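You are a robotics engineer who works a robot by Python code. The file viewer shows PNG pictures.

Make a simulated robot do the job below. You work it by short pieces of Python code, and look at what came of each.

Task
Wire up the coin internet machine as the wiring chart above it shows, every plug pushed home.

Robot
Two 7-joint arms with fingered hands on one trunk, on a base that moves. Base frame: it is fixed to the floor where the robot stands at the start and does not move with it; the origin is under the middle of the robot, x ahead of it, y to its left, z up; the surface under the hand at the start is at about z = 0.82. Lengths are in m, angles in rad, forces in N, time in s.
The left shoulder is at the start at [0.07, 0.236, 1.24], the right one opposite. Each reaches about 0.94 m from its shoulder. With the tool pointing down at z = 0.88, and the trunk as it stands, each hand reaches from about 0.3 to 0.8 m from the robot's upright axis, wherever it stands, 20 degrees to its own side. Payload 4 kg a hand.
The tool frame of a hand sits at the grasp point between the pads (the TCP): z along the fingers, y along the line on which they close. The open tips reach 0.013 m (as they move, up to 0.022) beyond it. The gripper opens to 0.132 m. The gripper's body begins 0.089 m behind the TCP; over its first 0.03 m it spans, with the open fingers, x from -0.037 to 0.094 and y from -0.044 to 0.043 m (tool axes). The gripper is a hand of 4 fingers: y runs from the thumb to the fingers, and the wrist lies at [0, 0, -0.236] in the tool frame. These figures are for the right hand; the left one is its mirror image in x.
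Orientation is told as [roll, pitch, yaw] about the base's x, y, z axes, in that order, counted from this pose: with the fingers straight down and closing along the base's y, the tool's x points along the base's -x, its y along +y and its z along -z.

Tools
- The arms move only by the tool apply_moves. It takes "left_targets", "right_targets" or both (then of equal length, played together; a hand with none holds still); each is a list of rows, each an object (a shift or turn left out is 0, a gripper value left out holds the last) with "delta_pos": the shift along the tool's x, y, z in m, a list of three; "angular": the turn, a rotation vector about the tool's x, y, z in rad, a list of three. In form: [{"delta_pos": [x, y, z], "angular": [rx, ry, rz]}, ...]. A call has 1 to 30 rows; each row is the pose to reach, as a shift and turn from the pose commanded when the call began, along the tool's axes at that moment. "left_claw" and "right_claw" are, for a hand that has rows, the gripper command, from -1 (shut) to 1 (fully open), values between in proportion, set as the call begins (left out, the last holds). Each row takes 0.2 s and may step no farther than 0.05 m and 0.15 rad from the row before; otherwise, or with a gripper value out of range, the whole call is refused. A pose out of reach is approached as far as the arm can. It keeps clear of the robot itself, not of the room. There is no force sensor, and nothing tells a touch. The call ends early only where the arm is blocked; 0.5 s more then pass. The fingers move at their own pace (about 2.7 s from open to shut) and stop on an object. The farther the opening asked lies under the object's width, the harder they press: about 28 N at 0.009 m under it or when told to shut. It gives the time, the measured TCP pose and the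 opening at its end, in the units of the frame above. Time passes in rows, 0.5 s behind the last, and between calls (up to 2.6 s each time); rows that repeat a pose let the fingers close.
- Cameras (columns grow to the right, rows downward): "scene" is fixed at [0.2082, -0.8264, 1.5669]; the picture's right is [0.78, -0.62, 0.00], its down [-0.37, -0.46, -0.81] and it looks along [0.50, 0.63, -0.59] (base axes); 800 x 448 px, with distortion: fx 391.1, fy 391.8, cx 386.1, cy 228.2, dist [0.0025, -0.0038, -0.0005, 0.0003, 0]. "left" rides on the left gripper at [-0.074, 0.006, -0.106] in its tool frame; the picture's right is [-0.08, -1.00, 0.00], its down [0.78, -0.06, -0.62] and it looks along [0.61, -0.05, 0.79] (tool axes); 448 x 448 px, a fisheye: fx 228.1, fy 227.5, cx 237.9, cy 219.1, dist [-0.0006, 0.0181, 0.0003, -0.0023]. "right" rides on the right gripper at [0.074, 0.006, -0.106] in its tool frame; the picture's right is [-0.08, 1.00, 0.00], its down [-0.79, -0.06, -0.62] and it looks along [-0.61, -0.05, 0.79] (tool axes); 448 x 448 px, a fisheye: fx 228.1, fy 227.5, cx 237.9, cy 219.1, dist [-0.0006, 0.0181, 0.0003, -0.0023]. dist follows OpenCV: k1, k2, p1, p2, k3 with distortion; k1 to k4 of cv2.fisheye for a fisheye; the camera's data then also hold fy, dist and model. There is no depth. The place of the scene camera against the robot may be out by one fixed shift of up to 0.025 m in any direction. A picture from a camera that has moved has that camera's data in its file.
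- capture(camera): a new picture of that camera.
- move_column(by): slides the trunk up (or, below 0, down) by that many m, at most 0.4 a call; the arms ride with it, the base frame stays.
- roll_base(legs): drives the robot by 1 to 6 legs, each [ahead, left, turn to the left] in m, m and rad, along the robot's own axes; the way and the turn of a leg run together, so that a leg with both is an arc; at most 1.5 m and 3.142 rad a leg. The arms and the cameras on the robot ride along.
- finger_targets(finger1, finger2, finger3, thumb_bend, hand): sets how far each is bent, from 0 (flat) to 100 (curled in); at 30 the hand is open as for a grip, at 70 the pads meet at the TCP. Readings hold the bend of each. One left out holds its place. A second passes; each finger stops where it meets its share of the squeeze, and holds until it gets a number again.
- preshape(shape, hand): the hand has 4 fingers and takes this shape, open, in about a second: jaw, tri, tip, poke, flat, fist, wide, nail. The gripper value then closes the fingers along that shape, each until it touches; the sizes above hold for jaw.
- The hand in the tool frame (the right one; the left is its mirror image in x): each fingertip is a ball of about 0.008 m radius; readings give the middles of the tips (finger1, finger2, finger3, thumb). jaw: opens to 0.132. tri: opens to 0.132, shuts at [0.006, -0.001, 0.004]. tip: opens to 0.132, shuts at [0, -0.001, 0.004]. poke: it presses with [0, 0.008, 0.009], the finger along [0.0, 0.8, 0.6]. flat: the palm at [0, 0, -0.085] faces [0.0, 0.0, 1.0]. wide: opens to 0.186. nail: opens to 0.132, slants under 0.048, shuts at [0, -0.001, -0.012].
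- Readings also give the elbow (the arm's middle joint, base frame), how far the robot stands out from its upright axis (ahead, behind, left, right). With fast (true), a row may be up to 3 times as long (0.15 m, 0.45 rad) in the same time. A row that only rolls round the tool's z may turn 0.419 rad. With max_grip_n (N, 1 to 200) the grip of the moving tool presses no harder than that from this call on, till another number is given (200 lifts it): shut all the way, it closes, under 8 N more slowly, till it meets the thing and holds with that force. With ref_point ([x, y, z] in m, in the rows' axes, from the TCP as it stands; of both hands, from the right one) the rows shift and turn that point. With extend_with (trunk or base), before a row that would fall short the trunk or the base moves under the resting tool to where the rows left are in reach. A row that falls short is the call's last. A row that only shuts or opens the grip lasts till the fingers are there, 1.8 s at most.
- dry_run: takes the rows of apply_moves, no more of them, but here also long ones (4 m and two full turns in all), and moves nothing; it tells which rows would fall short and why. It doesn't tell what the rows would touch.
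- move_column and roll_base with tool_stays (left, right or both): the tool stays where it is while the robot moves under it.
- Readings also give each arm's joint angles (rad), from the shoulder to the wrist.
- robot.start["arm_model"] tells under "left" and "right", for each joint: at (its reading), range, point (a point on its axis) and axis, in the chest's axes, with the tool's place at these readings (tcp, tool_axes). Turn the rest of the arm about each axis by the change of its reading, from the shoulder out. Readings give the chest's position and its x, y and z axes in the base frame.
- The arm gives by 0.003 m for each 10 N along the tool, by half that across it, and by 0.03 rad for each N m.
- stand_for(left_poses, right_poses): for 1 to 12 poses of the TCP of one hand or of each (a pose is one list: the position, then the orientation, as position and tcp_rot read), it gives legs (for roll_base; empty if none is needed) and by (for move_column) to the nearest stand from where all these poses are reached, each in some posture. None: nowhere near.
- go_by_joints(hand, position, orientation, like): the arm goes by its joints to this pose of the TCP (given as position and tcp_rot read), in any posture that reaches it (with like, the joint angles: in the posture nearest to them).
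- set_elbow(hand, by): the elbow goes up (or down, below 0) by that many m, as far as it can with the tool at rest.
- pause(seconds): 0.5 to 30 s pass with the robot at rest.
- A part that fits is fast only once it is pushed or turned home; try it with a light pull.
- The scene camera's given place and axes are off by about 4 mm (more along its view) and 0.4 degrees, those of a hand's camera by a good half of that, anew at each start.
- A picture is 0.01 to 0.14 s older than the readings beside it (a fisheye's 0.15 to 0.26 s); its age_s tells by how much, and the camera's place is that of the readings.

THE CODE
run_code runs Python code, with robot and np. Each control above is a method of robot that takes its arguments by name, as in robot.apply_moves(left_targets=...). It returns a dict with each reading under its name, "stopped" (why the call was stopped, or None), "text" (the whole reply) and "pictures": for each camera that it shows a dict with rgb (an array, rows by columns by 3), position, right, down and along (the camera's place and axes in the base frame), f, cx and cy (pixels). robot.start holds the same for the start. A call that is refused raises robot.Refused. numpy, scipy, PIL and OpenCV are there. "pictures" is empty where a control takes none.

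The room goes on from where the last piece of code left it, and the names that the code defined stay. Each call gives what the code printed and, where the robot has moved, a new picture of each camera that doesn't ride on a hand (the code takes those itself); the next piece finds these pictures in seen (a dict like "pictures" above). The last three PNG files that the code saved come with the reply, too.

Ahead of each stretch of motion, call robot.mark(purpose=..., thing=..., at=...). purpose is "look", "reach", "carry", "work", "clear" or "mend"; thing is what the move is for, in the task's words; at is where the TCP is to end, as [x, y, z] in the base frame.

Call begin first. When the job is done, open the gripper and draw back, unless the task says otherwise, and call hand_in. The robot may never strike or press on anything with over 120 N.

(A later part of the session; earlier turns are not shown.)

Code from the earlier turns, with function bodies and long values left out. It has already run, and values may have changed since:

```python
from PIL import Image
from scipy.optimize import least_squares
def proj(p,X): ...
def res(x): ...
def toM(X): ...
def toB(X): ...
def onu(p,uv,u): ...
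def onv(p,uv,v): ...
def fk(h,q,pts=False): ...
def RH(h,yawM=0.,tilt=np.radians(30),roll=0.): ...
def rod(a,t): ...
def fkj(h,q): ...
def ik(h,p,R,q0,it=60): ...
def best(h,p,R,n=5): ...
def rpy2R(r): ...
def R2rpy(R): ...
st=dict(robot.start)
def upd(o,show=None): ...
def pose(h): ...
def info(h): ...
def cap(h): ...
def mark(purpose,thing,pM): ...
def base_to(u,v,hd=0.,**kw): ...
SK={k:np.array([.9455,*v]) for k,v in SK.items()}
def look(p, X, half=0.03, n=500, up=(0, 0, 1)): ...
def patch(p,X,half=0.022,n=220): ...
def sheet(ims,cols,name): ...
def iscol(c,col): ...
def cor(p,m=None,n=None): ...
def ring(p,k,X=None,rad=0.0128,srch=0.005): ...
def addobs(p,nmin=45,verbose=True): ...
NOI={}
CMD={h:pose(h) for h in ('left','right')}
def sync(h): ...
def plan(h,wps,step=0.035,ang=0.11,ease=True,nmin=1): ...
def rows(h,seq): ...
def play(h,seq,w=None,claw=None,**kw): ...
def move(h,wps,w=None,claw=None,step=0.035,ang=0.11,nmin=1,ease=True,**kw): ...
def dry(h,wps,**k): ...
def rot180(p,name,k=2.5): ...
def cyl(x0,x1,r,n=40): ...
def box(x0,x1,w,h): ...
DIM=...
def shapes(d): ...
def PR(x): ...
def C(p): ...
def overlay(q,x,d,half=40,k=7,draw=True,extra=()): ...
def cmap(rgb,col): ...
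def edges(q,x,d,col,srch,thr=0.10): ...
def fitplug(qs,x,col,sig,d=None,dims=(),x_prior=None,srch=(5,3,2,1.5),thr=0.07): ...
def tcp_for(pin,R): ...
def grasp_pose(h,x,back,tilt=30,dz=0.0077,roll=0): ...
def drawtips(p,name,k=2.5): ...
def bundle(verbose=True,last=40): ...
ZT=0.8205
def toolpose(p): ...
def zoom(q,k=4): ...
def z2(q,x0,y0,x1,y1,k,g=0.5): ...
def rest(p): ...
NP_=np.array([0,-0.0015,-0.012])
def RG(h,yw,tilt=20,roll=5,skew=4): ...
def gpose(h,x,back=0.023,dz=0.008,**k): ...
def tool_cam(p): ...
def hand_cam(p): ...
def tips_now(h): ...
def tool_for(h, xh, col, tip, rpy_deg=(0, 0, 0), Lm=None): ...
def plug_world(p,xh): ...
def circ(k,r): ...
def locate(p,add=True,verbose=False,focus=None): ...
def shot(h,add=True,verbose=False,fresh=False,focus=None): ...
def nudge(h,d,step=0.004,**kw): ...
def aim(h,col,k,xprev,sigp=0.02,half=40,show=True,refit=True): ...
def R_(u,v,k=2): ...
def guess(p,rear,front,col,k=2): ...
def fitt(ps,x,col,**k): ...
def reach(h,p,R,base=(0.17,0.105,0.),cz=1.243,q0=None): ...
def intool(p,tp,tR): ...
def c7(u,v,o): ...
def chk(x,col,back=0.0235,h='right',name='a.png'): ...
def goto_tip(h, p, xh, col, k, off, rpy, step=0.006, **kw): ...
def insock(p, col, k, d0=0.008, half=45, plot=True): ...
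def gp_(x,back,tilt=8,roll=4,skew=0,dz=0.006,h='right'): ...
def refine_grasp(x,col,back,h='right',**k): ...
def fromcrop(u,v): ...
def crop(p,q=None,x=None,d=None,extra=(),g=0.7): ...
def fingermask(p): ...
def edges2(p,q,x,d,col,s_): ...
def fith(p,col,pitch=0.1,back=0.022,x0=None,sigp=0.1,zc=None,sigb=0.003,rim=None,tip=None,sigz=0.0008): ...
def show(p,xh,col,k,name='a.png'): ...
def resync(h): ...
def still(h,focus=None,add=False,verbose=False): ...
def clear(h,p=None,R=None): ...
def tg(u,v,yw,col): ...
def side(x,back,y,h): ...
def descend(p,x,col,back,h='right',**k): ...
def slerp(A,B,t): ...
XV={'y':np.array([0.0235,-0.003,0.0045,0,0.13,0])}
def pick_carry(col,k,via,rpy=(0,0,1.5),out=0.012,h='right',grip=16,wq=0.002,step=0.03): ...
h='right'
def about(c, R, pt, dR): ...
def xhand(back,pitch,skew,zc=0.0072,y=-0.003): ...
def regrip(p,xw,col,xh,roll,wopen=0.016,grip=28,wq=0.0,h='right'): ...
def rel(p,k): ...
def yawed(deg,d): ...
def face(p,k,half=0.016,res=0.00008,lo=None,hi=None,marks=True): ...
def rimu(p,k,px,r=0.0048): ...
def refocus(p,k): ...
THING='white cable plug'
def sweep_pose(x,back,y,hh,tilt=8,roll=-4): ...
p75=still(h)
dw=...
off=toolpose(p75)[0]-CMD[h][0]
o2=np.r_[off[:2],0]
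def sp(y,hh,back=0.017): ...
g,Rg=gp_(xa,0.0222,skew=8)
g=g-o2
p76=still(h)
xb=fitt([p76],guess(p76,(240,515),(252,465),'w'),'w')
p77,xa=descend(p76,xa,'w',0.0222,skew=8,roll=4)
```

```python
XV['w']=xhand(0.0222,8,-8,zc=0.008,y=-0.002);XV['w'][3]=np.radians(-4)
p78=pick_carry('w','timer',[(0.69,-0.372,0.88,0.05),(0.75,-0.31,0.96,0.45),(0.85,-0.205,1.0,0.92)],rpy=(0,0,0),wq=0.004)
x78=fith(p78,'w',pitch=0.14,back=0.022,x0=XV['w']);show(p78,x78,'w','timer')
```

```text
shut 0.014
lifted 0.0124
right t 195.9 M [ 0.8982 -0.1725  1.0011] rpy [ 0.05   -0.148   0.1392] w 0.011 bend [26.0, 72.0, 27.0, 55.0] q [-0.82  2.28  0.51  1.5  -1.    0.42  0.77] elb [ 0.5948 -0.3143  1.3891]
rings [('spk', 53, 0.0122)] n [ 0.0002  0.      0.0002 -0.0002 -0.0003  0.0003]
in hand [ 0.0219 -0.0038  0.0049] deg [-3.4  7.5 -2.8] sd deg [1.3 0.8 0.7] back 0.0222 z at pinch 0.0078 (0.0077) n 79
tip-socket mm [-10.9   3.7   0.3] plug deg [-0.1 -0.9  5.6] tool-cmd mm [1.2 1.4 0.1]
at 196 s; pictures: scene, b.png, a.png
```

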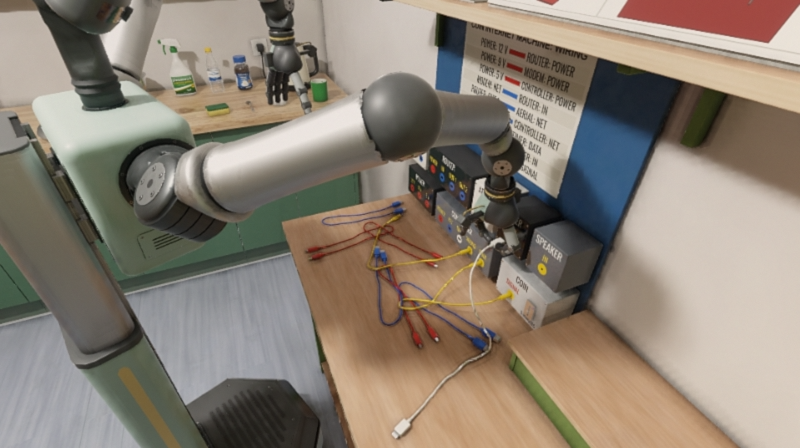

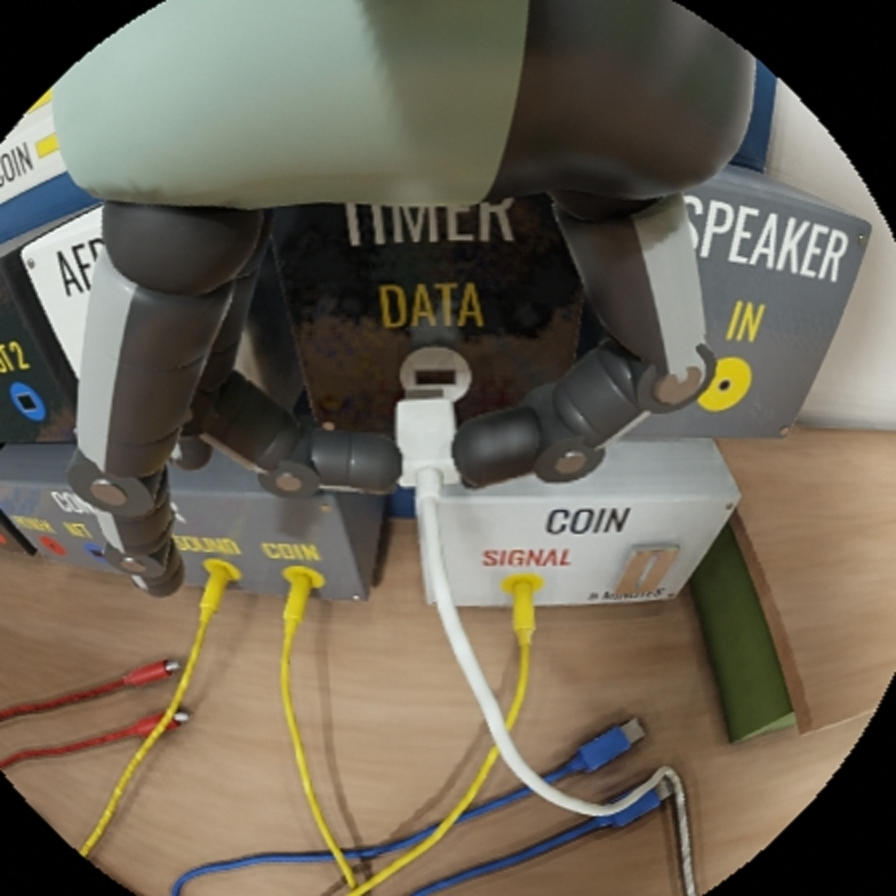

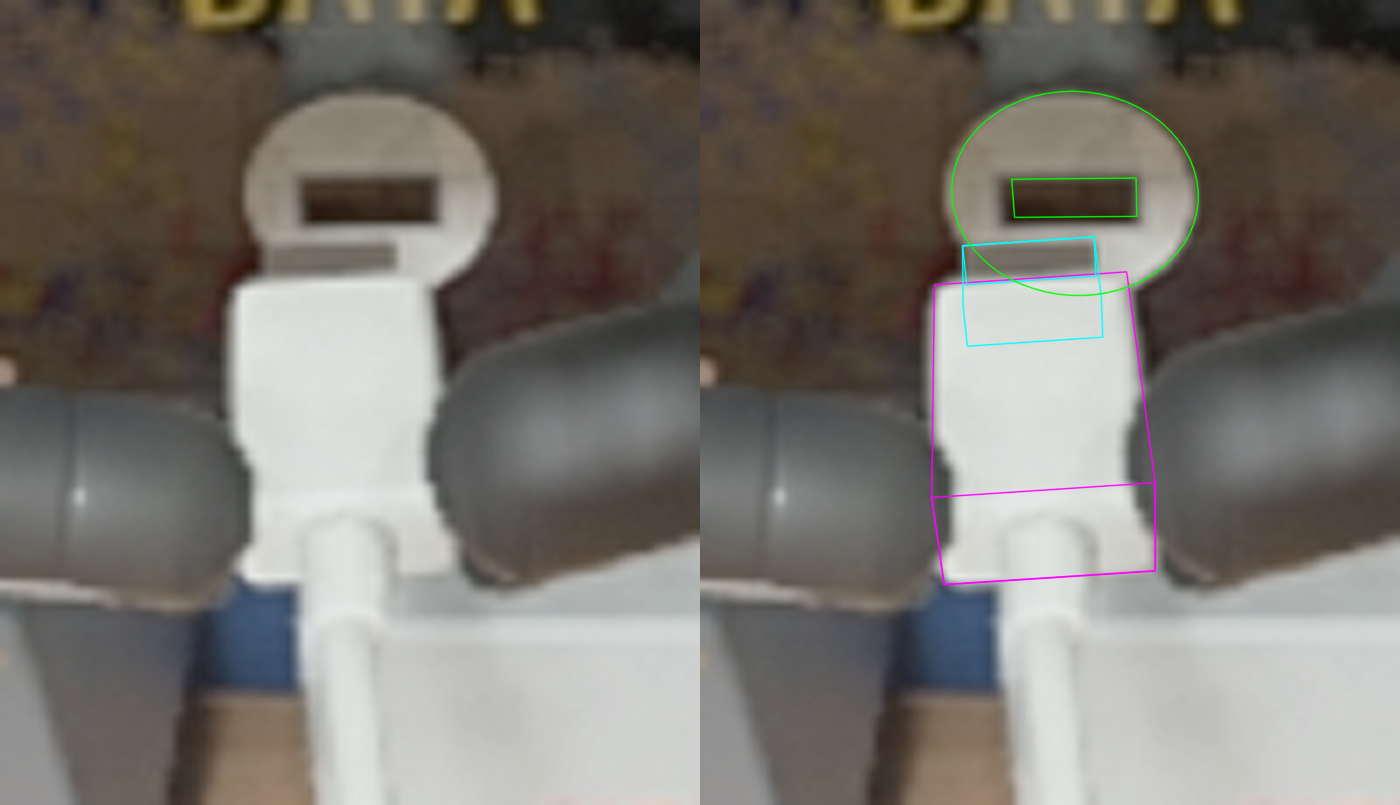

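```python
def fixloc(p,k,px):
    n0=NOI[p['id']].copy();uv=fromcrop(*px)
    so=least_squares(lambda dn:np.r_[dn[:3]/0.0008,dn[3:]/0.0025,(proj(cor(p,n=n0+dn),toB(SK[k]))-uv)/0.03],np.zeros(6),x_scale=0.001)
    NOI[p['id']]=n0+so.x
fixloc(p78,'timer',(370,200))
mark('carry',THING,CMD[h][0]+[0.008,-0.004,0])
goto_tip(h,p78,x78,'w','timer',[-0.0025,0,0],(0,0,3))
p79=still(h,'timer',verbose=True);x79=fith(p79,'w',pitch=x78[4],back=0.022,x0=x78);show(p79,x79,'w','timer');print(clear(h,*toolpose(p79)))
```

```text
rings [('timer', 39, 0.012), ('spk', 53, 0.0122)] n [ 0.0001 -0.0003  0.0001  0.0004 -0.0003 -0.0007]
in hand [ 0.022  -0.0032  0.0047] deg [-0.8  7.8 -0.8] sd deg [1.5 0.8 0.9] back 0.0222 z at pinch 0.0078 (0.0077) n 75
tip-socket mm [-1.8  0.6 -0.2] plug deg [2.7 0.1 5. ] tool-cmd mm [2.1 0.7 0.1]
[54.5 27.   9.5 24.1]
at 198 s; pictures: scene, a.png
```

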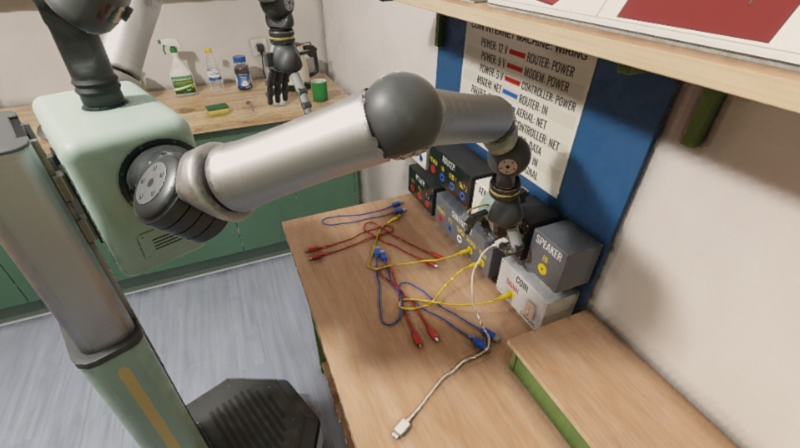

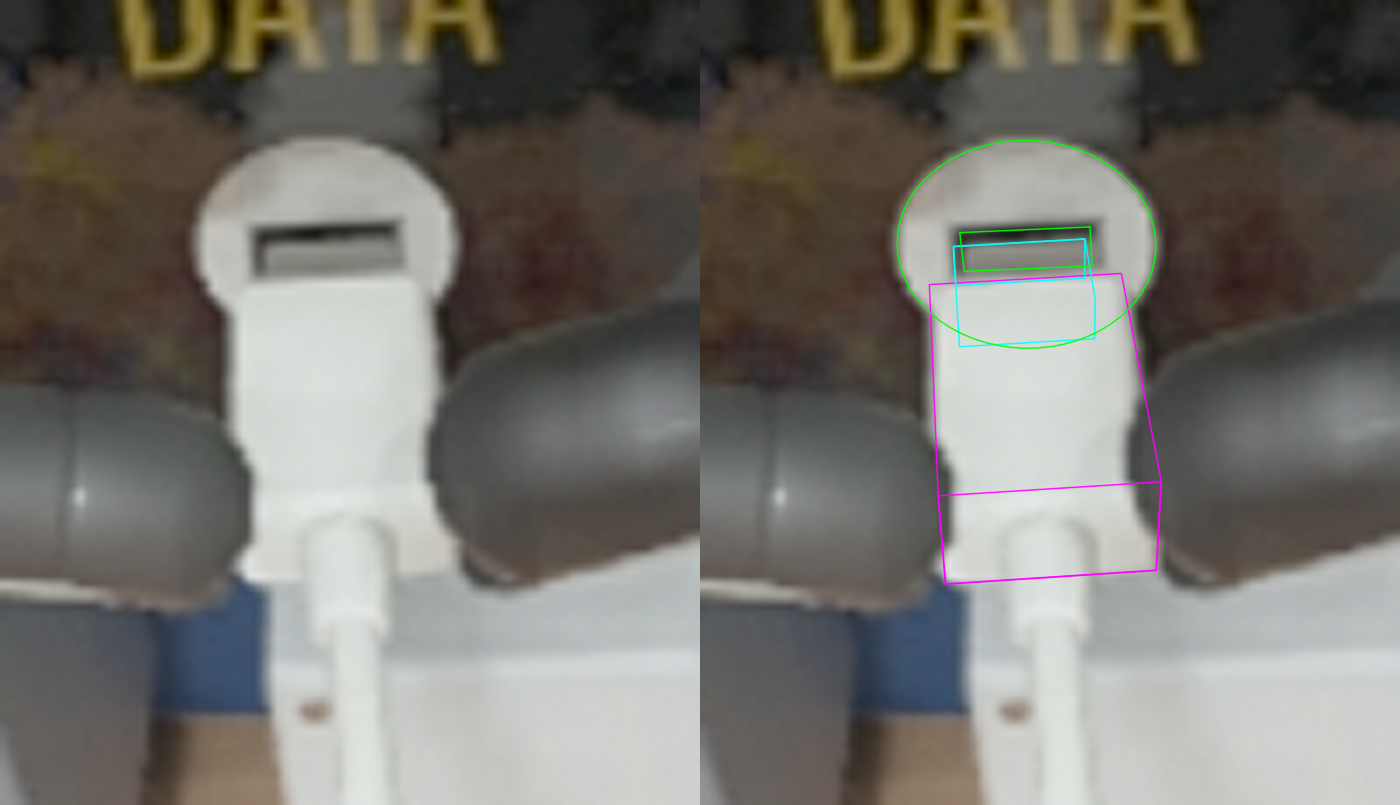

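```python
cA,RA=CMD[h]; cA=cA.copy();pin=cA+RA@NP_
mark('work',THING,cA+[0.011,0,0])
play(h,[yawed(0,[2,0.1,0]),yawed(0,[4.5,0.2,0]),yawed(0.5,[7,0.3,0])])
p80=still(h,'timer',verbose=True);x80=fith(p80,'w',pitch=x78[4],back=0.022,x0=x78);show(p80,x80,'w','timer');print(clear(h,*toolpose(p80)),rel(p79,'timer'),rel(p80,'timer'));info(h)
```

```text
rings [('timer', 52, 0.012), ('spk', 60, 0.0121)] n [-0.0002 -0.0004  0.0003 -0.0003 -0.0001 -0.0009]
in hand [ 0.0204 -0.0015  0.0058] deg [-1.1  5.4  2.2] sd deg [1.4 0.9 0.8] back 0.0205 z at pinch 0.0077 (0.0075) n 78
tip-socket mm [ 1.3  1.1 -0. ] plug deg [ 2.  -2.5  7.8] tool-cmd mm [ 0.1 -0.9 -1. ]
[49.5 22.   4.5 19.8] [-33.5  -1.    4.1] [-28.6  -2.3   3. ]
right t 199.3 M [ 0.9143 -0.1741  0.9979] rpy [ 0.059  -0.133   0.0932] w 0.0099 bend [26.0, 73.0, 27.0, 55.0] q [-0.86  2.31  0.51  1.41 -0.99  0.47  0.78] elb [ 0.6022 -0.3023  1.3861]
at 199 s; pictures: scene, a.png
```

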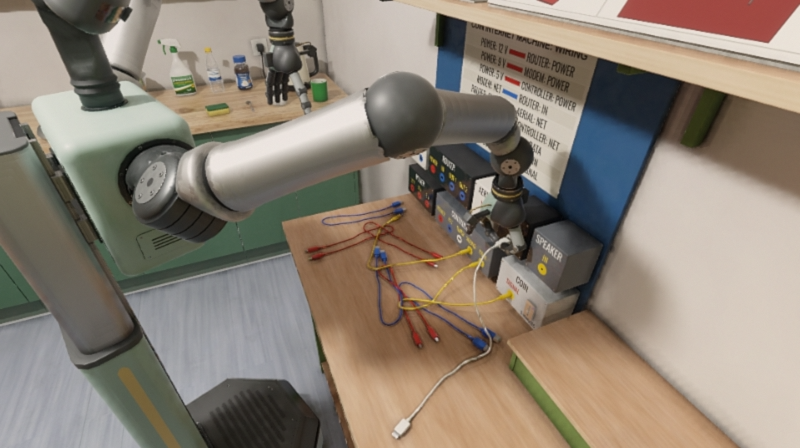

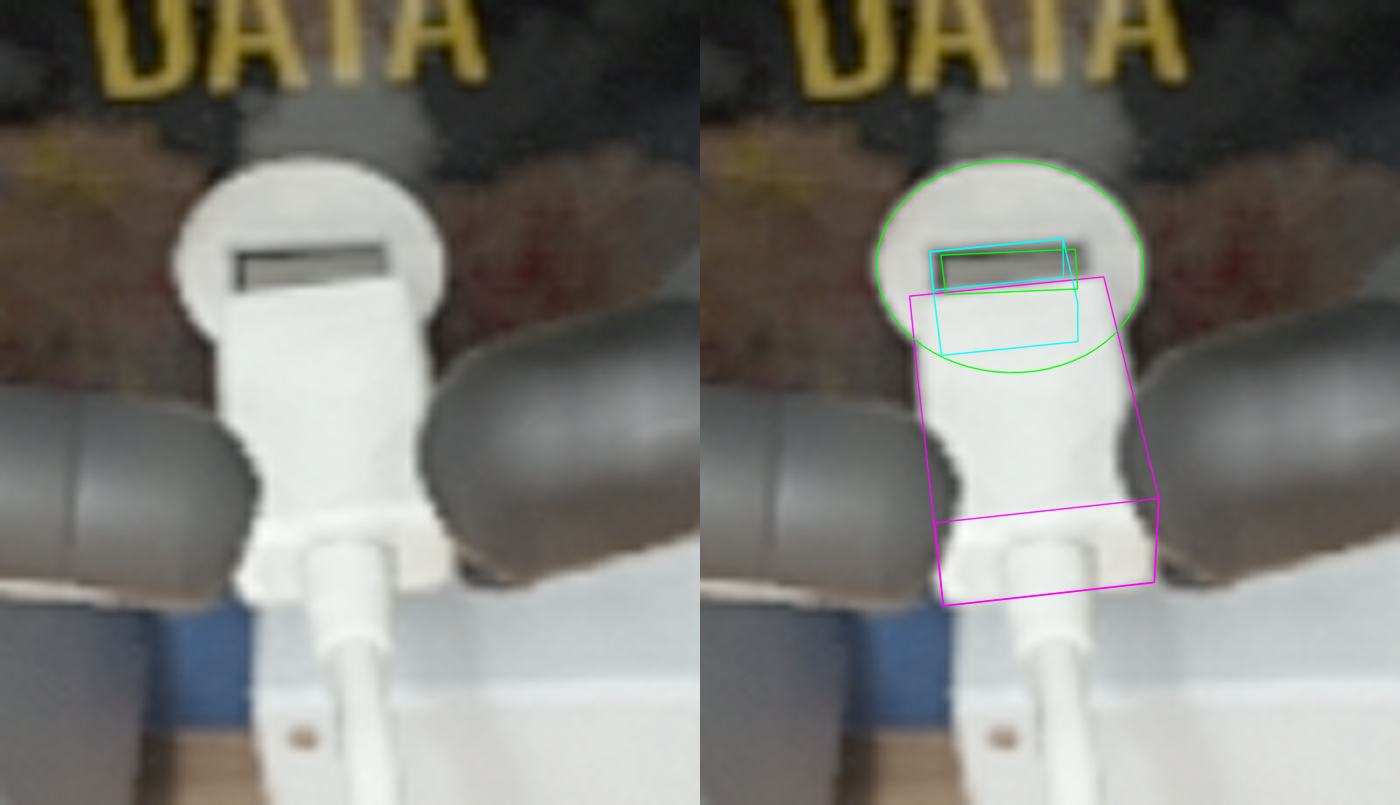

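```python
play(h,[yawed(0.5,[5.5,1.2,0.3]),yawed(1,[5.5,2.6,0.6]),yawed(1.5,[7.5,3.0,0.7]),yawed(2.5,[9.5,3.0,0.7])],w=0.0,max_grip_n=28)
p81=still(h,'timer',verbose=True);x81=fith(p81,'w',pitch=x78[4],back=0.0205,x0=x78+[-0.0015,0,0,0,0,0]);show(p81,x81,'w','timer');print(clear(h,*toolpose(p81)),rel(p81,'timer'));info(h)
```

```text
rings [('timer', 52, 0.0121), ('spk', 72, 0.0122)] n [ 0.0007 -0.0002  0.0006 -0.0001 -0.0012 -0.0001]
in hand [ 0.0204 -0.0019  0.0052] deg [0.3 5.7 2.7] sd deg [1.5 0.9 0.8] back 0.0205 z at pinch 0.0072 (0.0075) n 74
tip-socket mm [1.4 2.  0.2] plug deg [ 3.1 -1.8 10. ] tool-cmd mm [-2.4 -3.5 -0.6]
[51.8 22.3  6.4 19.2] [-28.4  -2.2   4.1]
right t 201.0 M [ 0.9122 -0.1752  0.9989] rpy [ 0.054  -0.128   0.1242] w 0.0081 bend [26.0, 73.0, 26.0, 55.0] q [-0.87  2.33  0.51  1.4  -0.99  0.49  0.75] elb [ 0.6095 -0.2942  1.3864]
at 201 s; pictures: scene, a.png
```

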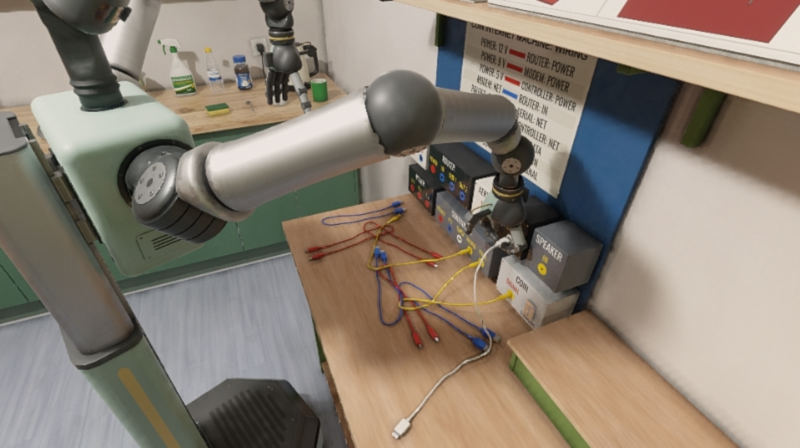

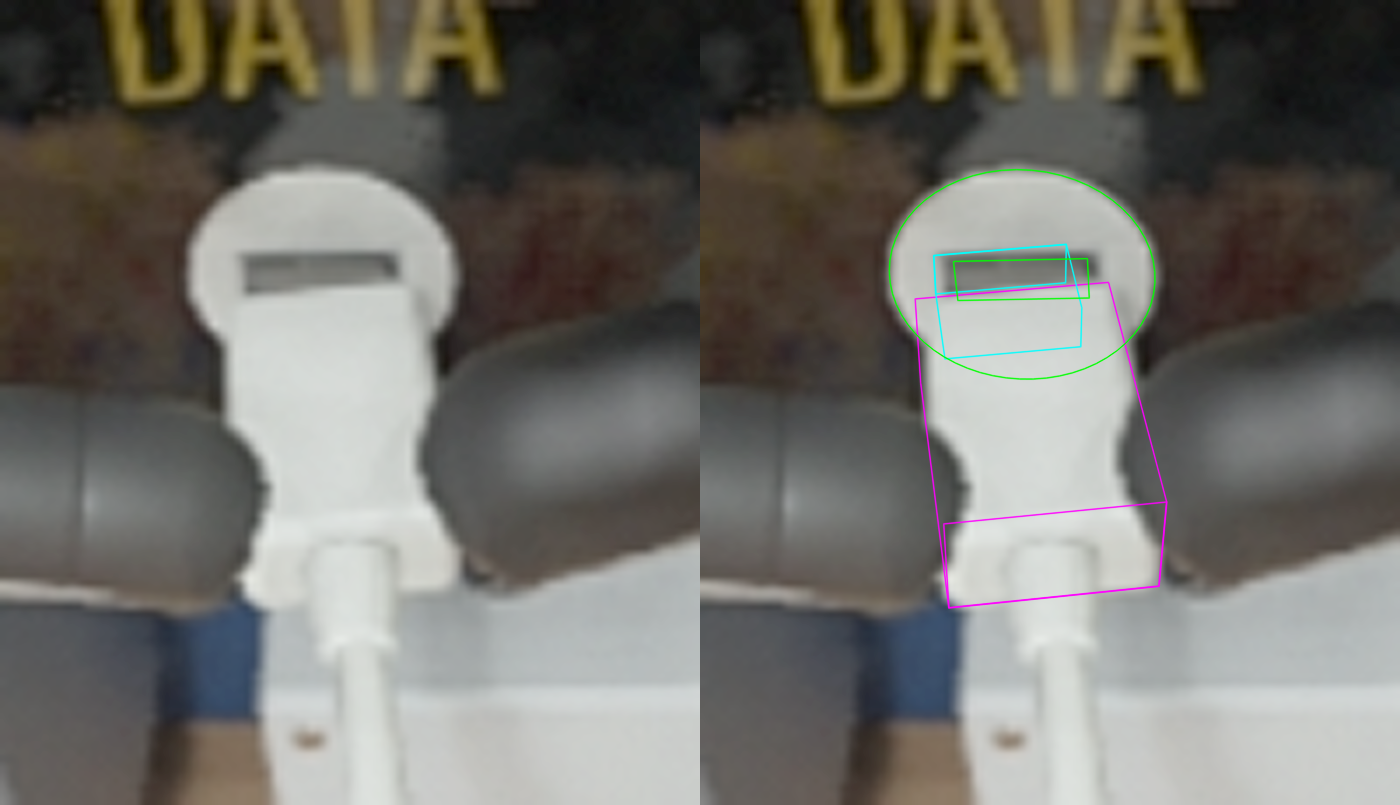

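```python
mark('mend',THING,CMD[h][0])
play(h,[yawed(2.5,[7.5,0.5,0.5]),yawed(2.5,[5.9,-0.3,0.4])])
play(h,[yawed(2.5,[5.9,-0.3,0.4])],w=0.004,max_grip_n=5)
play(h,[yawed(3,[5.9,1.0,0.4]),yawed(3.8,[5.9,2.2,0.4]),yawed(4.6,[6.0,3.2,0.4]),yawed(5.5,[6.2,3.6,0.4])])
p82=still(h,'timer',verbose=True);x82=fith(p82,'w',pitch=x78[4],back=0.0205,x0=xhand(0.0205,6,-4,zc=0.0075));show(p82,x82,'w','timer');print(clear(h,*toolpose(p82)),rel(p82,'timer'));info(h)
```

```text
rings [('timer', 49, 0.0122), ('spk', 72, 0.0122)] n [ 0.0008 -0.0006  0.0002  0.0002 -0.001  -0.0006]
in hand [ 0.021  -0.0054  0.0039] deg [-2.1  4.9 -7.4] sd deg [1.2 0.8 0.6] back 0.0215 z at pinch 0.0058 (0.0070) n 86
tip-socket mm [ 1.9  1.2 -0.2] plug deg [ 2.1 -2.2  3.3] tool-cmd mm [ 0.1 -1.8  0.4]
[57.8 23.4 13.5 18.2] [-29.3   0.1   4.8]
right t 204.1 M [ 0.9116 -0.1719  1.    ] rpy [ 0.056  -0.131   0.1812] w 0.0097 bend [21.0, 72.0, 22.0, 55.0] q [-0.86  2.33  0.5   1.41 -0.98  0.5   0.7 ] elb [ 0.6055 -0.2954  1.3858]
at 204 s; pictures: scene, a.png
```

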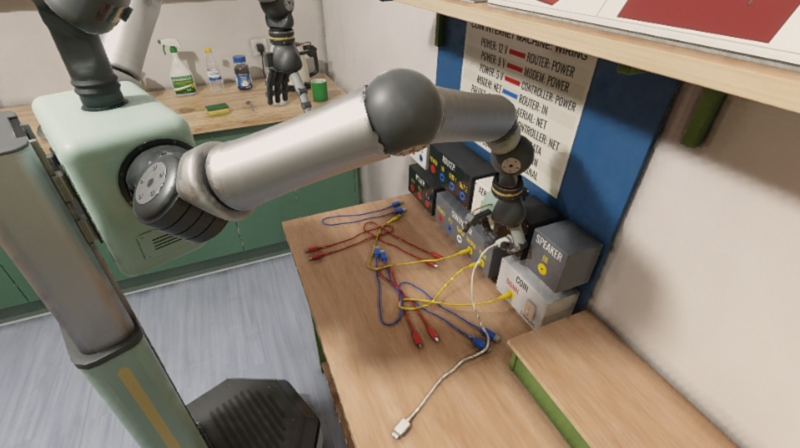

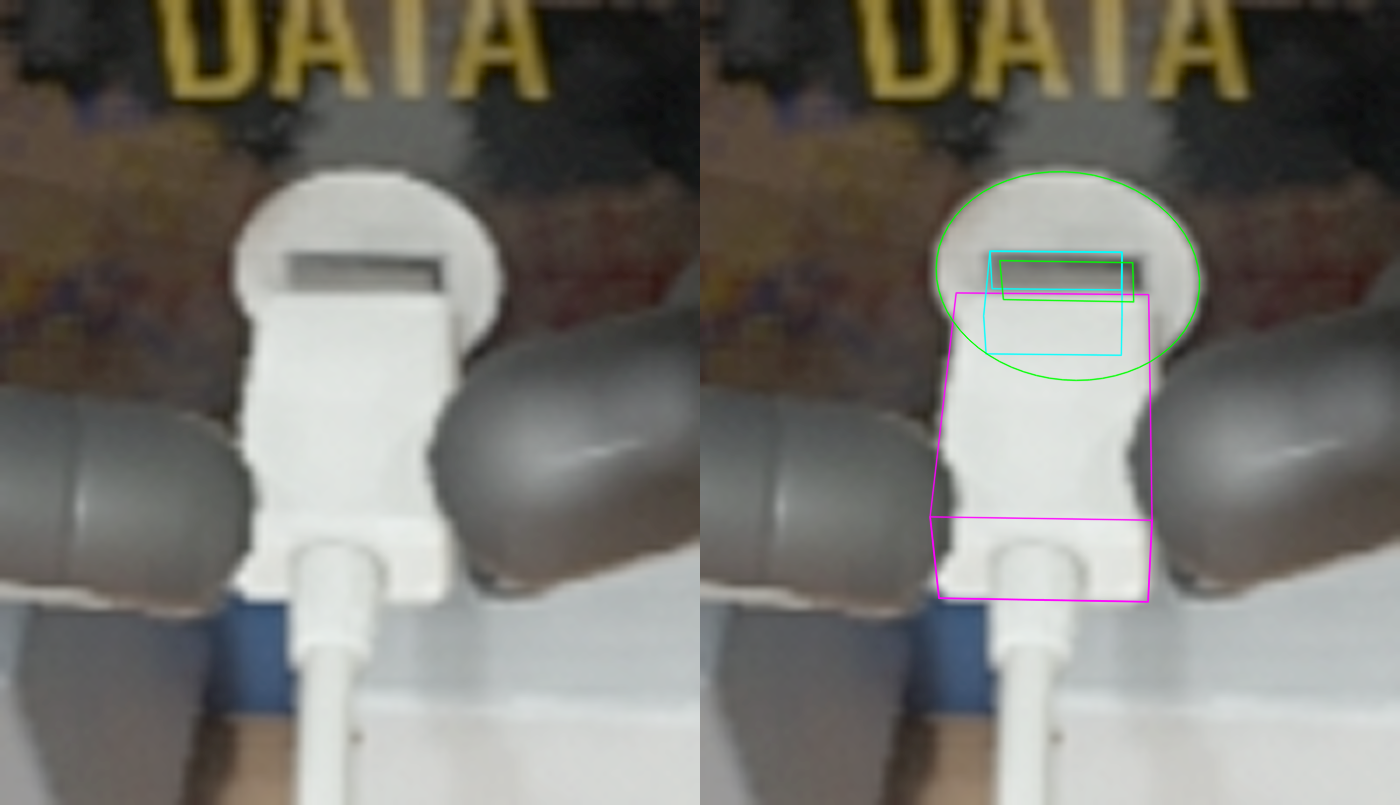

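```python
mark('work',THING,CMD[h][0]+[0.008,0,0])
play(h,[yawed(4.5,[5.9,2.6,0.5]),yawed(3.2,[5.9,2.0,0.8])],w=0.0,max_grip_n=28)
play(h,[yawed(3.2,[8,2.0,0.9]),yawed(3.2,[10.5,2.0,0.9])])
p83=still(h,'timer',verbose=True);x83=fith(p83,'w',pitch=x82[4],back=0.021,x0=x82);show(p83,x83,'w','timer');print(clear(h,*toolpose(p83)),rel(p83,'timer'));info(h)
```

```text
rings [('timer', 51, 0.0121), ('spk', 72, 0.0122)] n [ 0.0003 -0.0006  0.0001  0.     -0.0004 -0.0006]
in hand [ 0.0198 -0.0023  0.0051] deg [-2.1  6.1 -0.1] sd deg [1.  1.  0.5] back 0.0200 z at pinch 0.0072 (0.0075) n 69
tip-socket mm [1.9 1.8 0.5] plug deg [ 1.1 -1.1  8.3] tool-cmd mm [-2.3 -2.3 -0.2]
[52.  20.8  6.8 17.4] [-27.3  -2.    4.7]
right t 206.4 M [ 0.9139 -0.1748  1.001 ] rpy [ 0.056  -0.124   0.1432] w 0.0075 bend [26.0, 73.0, 26.0, 55.0] q [-0.87  2.33  0.5   1.39 -0.98  0.51  0.73] elb [ 0.605  -0.2943  1.3883]
at 206 s; pictures: scene, a.png
```

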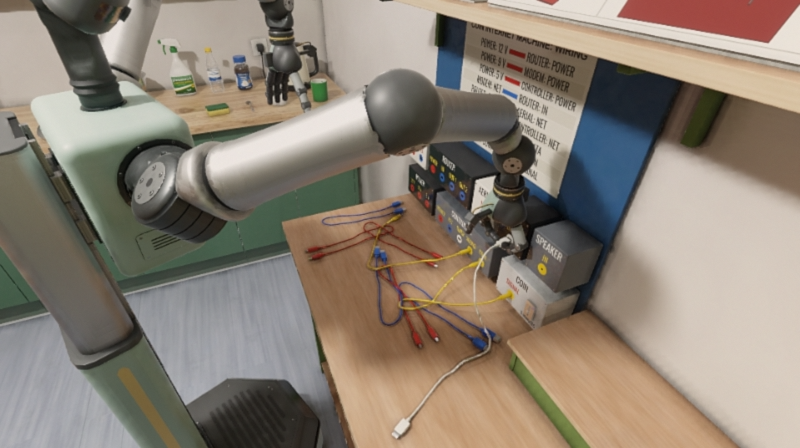

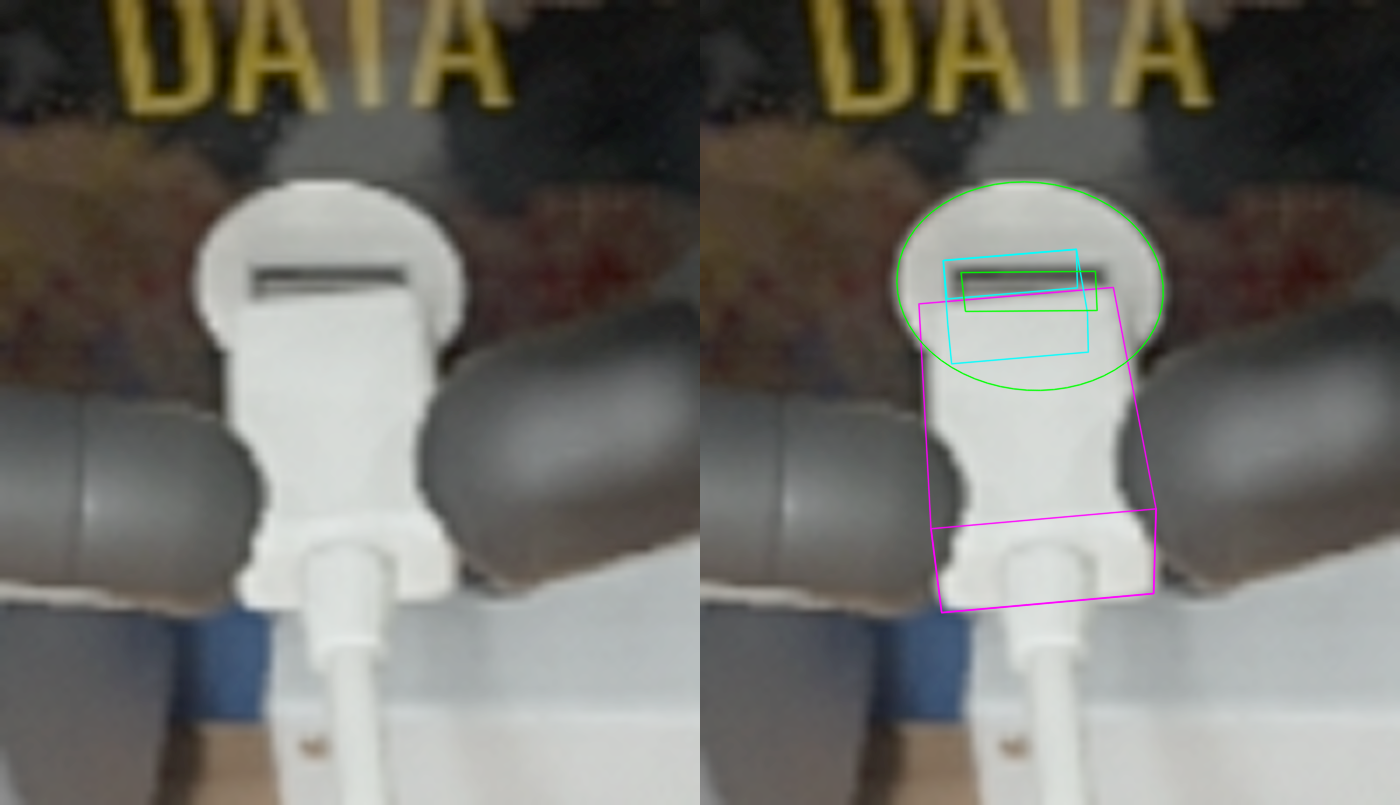

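```python
play(h,[yawed(2.2,[8,1.0,0.8]),yawed(0.8,[7,0.2,0.7])])
p84=still(h,'timer');x84=fith(p84,'w',pitch=x83[4],back=0.020,x0=x83);show(p84,x84,'w','timer','b.png');print(clear(h,*toolpose(p84)),rel(p84,'timer'))
```

```text
in hand [ 0.02   -0.0019  0.0046] deg [-1.4  6.8  0.8] sd deg [1.5 0.9 0.7] back 0.0202 z at pinch 0.0070 (0.0075) n 68
tip-socket mm [2.1 2.  0.4] plug deg [ 1.7 -0.6  7.4] tool-cmd mm [1.1 0.1 0.4]
[49.5 20.6  4.1 18.1] [-27.5  -1.4   5.1]
at 207 s; pictures: scene, b.png
```

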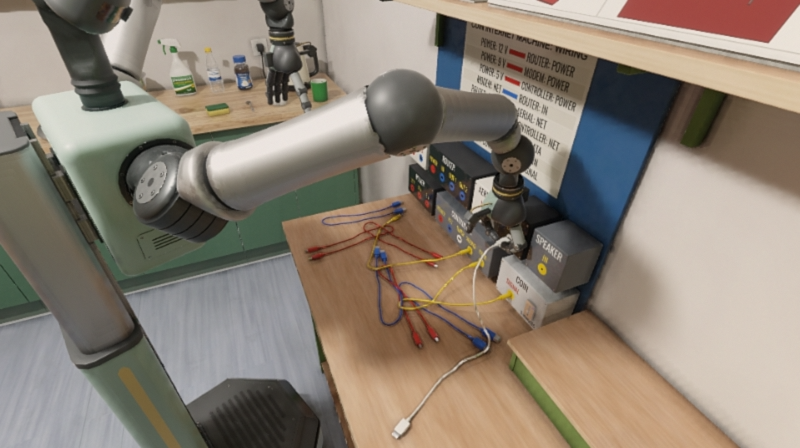

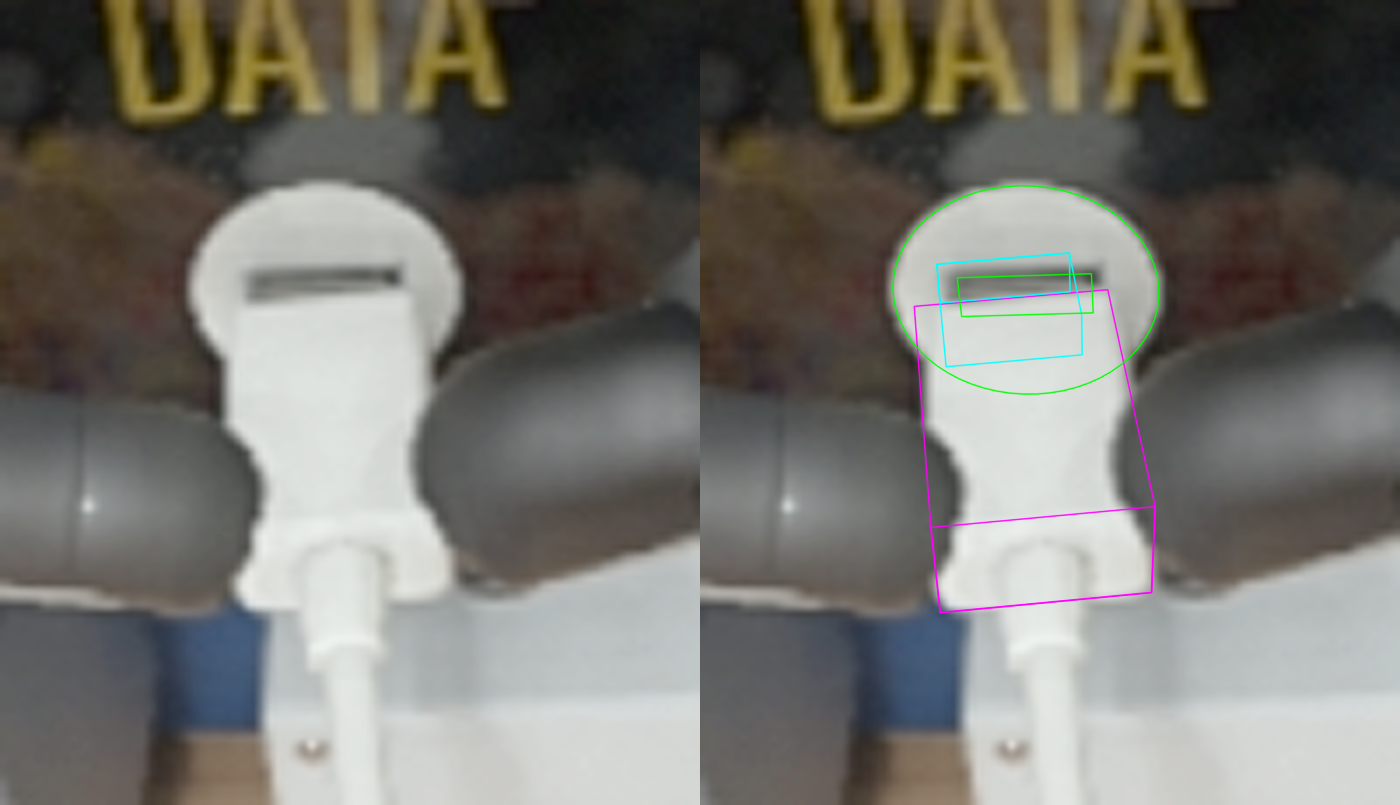

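```python
play(h,[yawed(0.5,[9.5,0.4,0.6]),yawed(0.5,[11.5,0.0,0.2]),yawed(0.5,[12.7,0.6,0.8]),yawed(0.5,[13.5,0.2,0.5])])
p85=still(h,'timer');x85=fith(p85,'w',pitch=x83[4],back=0.020,x0=x83);show(p85,x85,'w','timer','b.png');print(clear(h,*toolpose(p85)),rel(p85,'timer'));info(h)
```

```text
in hand [ 0.0194 -0.0016  0.0044] deg [-3.8  8.1  0.2] sd deg [1.4 0.9 0.7] back 0.0196 z at pinch 0.0071 (0.0075) n 65
tip-socket mm [ 5.9  1.4 -0. ] plug deg [-0.8  0.3  6.3] tool-cmd mm [-1.  -0.5  0.5]
[44.4 16.1 -1.  13.8] [-23.1  -1.9   5. ]
right t 209.1 M [ 0.9178 -0.1752  1.0003] rpy [ 0.052  -0.134   0.1002] w 0.0074 bend [26.0, 72.0, 26.0, 56.0] q [-0.88  2.34  0.51  1.38 -0.98  0.49  0.77] elb [ 0.6094 -0.29    1.3892]
at 209 s; pictures: scene, b.png
```

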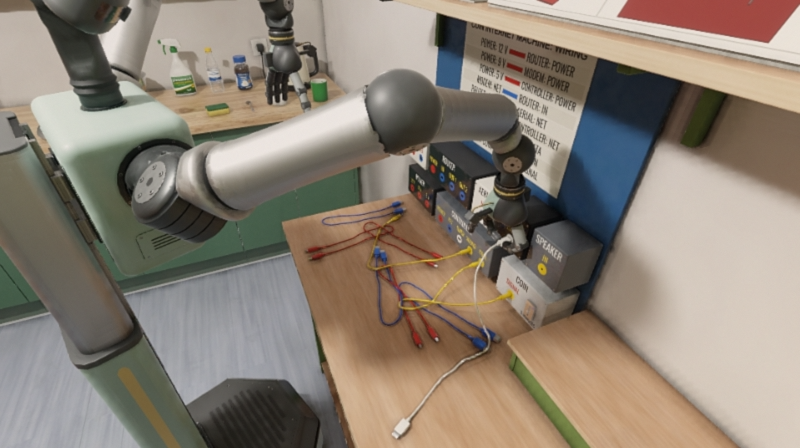

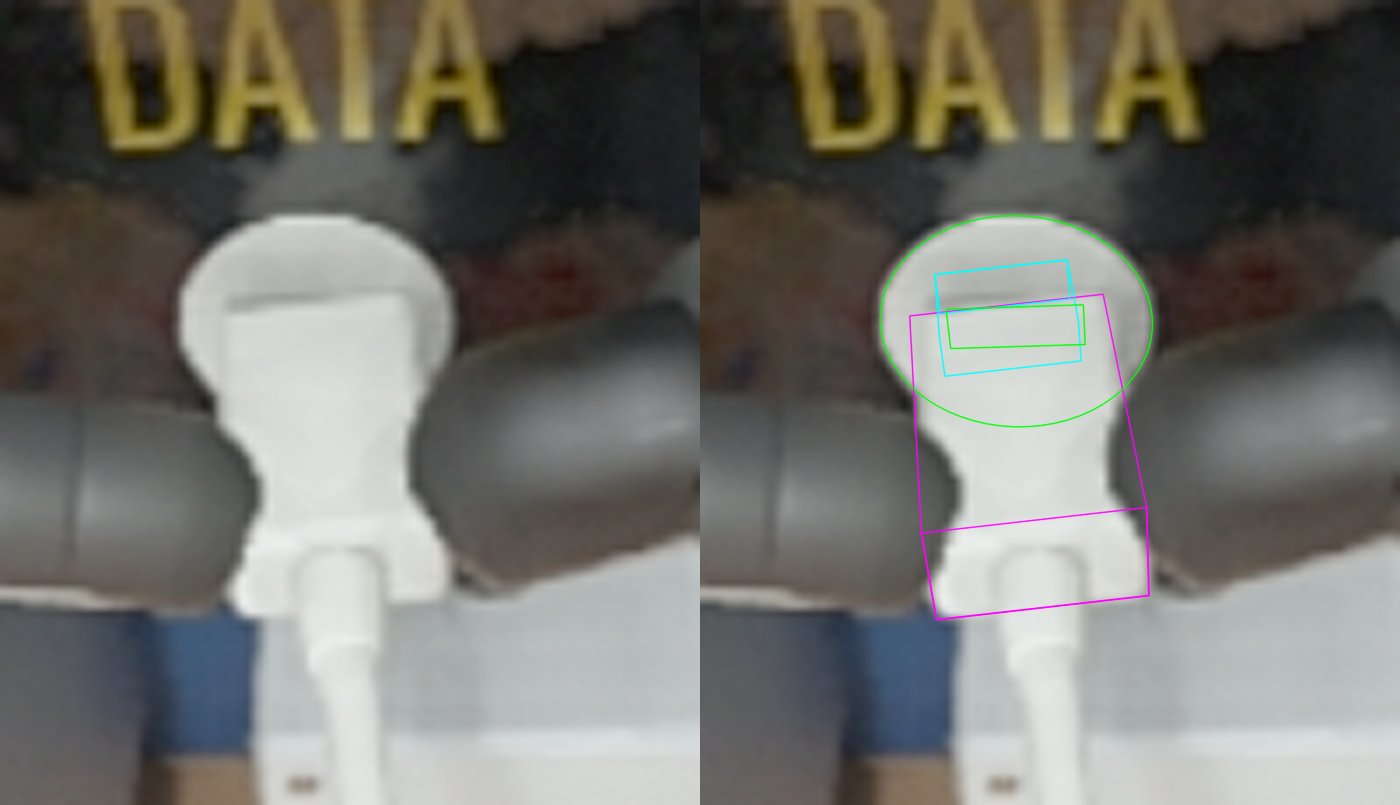

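```python
play(h,[yawed(1.5,[15,0.2,0.4]),yawed(2.5,[17,0.0,0.2]),yawed(3.2,[19,0.3,0.4])])
p86=still(h,'timer');x86=fith(p86,'w',pitch=x85[4],back=0.0196,x0=x85);show(p86,x86,'w','timer','b.png');print(clear(h,*toolpose(p86)),rel(p86,'timer'));info(h)
```

```text
in hand [ 0.019  -0.0016  0.0042] deg [-2.5  8.8 -0.3] sd deg [1.3 0.9 0.7] back 0.0192 z at pinch 0.0071 (0.0075) n 65
tip-socket mm [ 6.2  1.6 -0.4] plug deg [0.8 1.6 8. ] tool-cmd mm [-5.8 -1.3  0.9]
[46.7 15.7  0.9 12.5] [-22.3  -2.6   5.3]
right t 210.3 M [ 0.9188 -0.1766  1.0011] rpy [ 0.056  -0.125   0.1362] w 0.0073 bend [27.0, 72.0, 27.0, 56.0] q [-0.89  2.35  0.5   1.35 -0.97  0.52  0.73] elb [ 0.611  -0.2877  1.385 ]
at 210 s; pictures: scene, b.png
```

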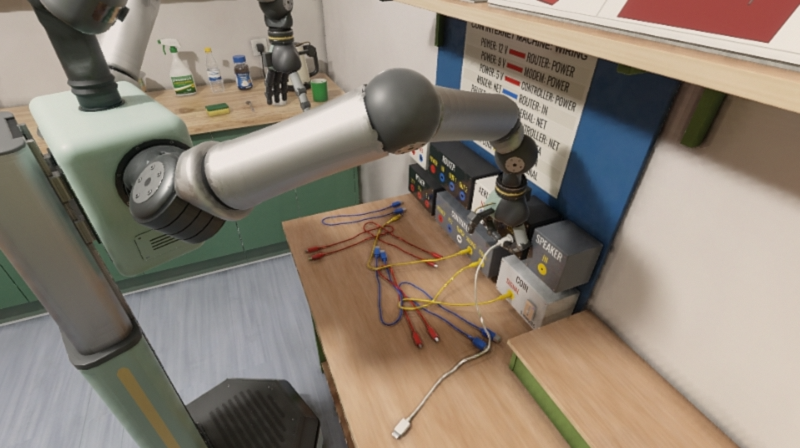

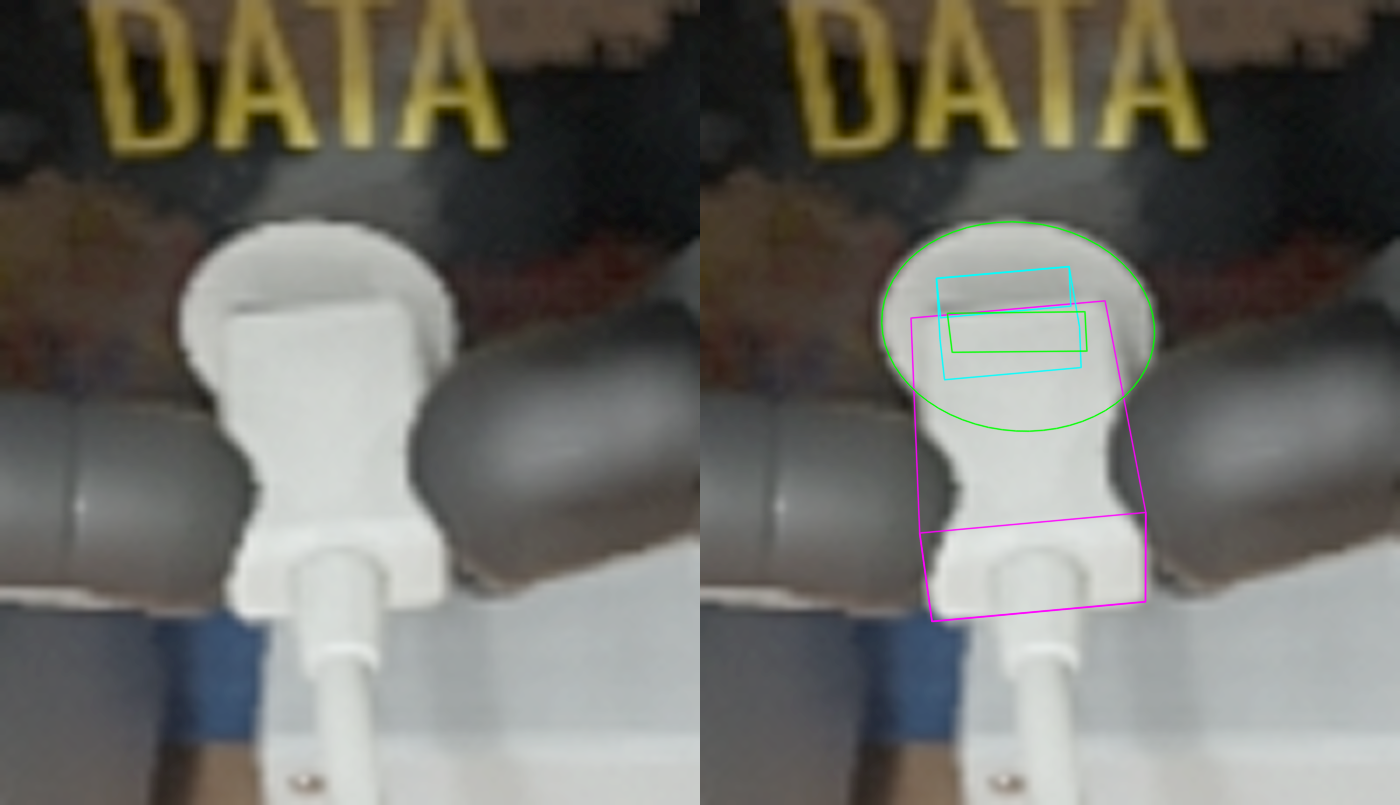

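```python
mark('mend',THING,CMD[h][0]+[-0.02,0,0])
play(h,[yawed(1.5,[15,0.4,0.4]),yawed(0,[12.0,0.6,0.3])])
play(h,[CMD[h]],w=0.024)
Rb=RH(h,np.radians(3),np.radians(8),np.radians(0))
def behind(k,dist,dz=0.001,dv=0.0,off=(0.0013,0.0007,0)):
    return SK[k]+[-dist,dv,dz]-Rb@NP_-np.array(off),Rb
move(h,[behind('timer',0.038,0.002)],step=0.006)
p87=still(h,'timer');info(h);print(rel(p87,'timer'),(toolpose(p87)[0]-CMD[h][0])*1000)
xs=insock(p87,'w','timer',d0=0.003);rot180(p87,'b.png',2)
```

```text
right t 214.6 M [ 0.903  -0.1745  0.9985] rpy [ 0.002  -0.143   0.0542] w 0.0251 bend [1.0, 68.0, 0.0, 52.0] q [-0.84  2.32  0.51  1.48 -1.02  0.4   0.87] elb [ 0.6025 -0.2957  1.395 ]
[-38.7  -0.8   2.8] [ 0.6917 -0.0455  0.8087]
timer gap mm 3.0 (sd 0.4) pitch -0.2 (sd 0.7) yaw 3.4 n 110
at 215 s; pictures: scene, a.png, b.png
```

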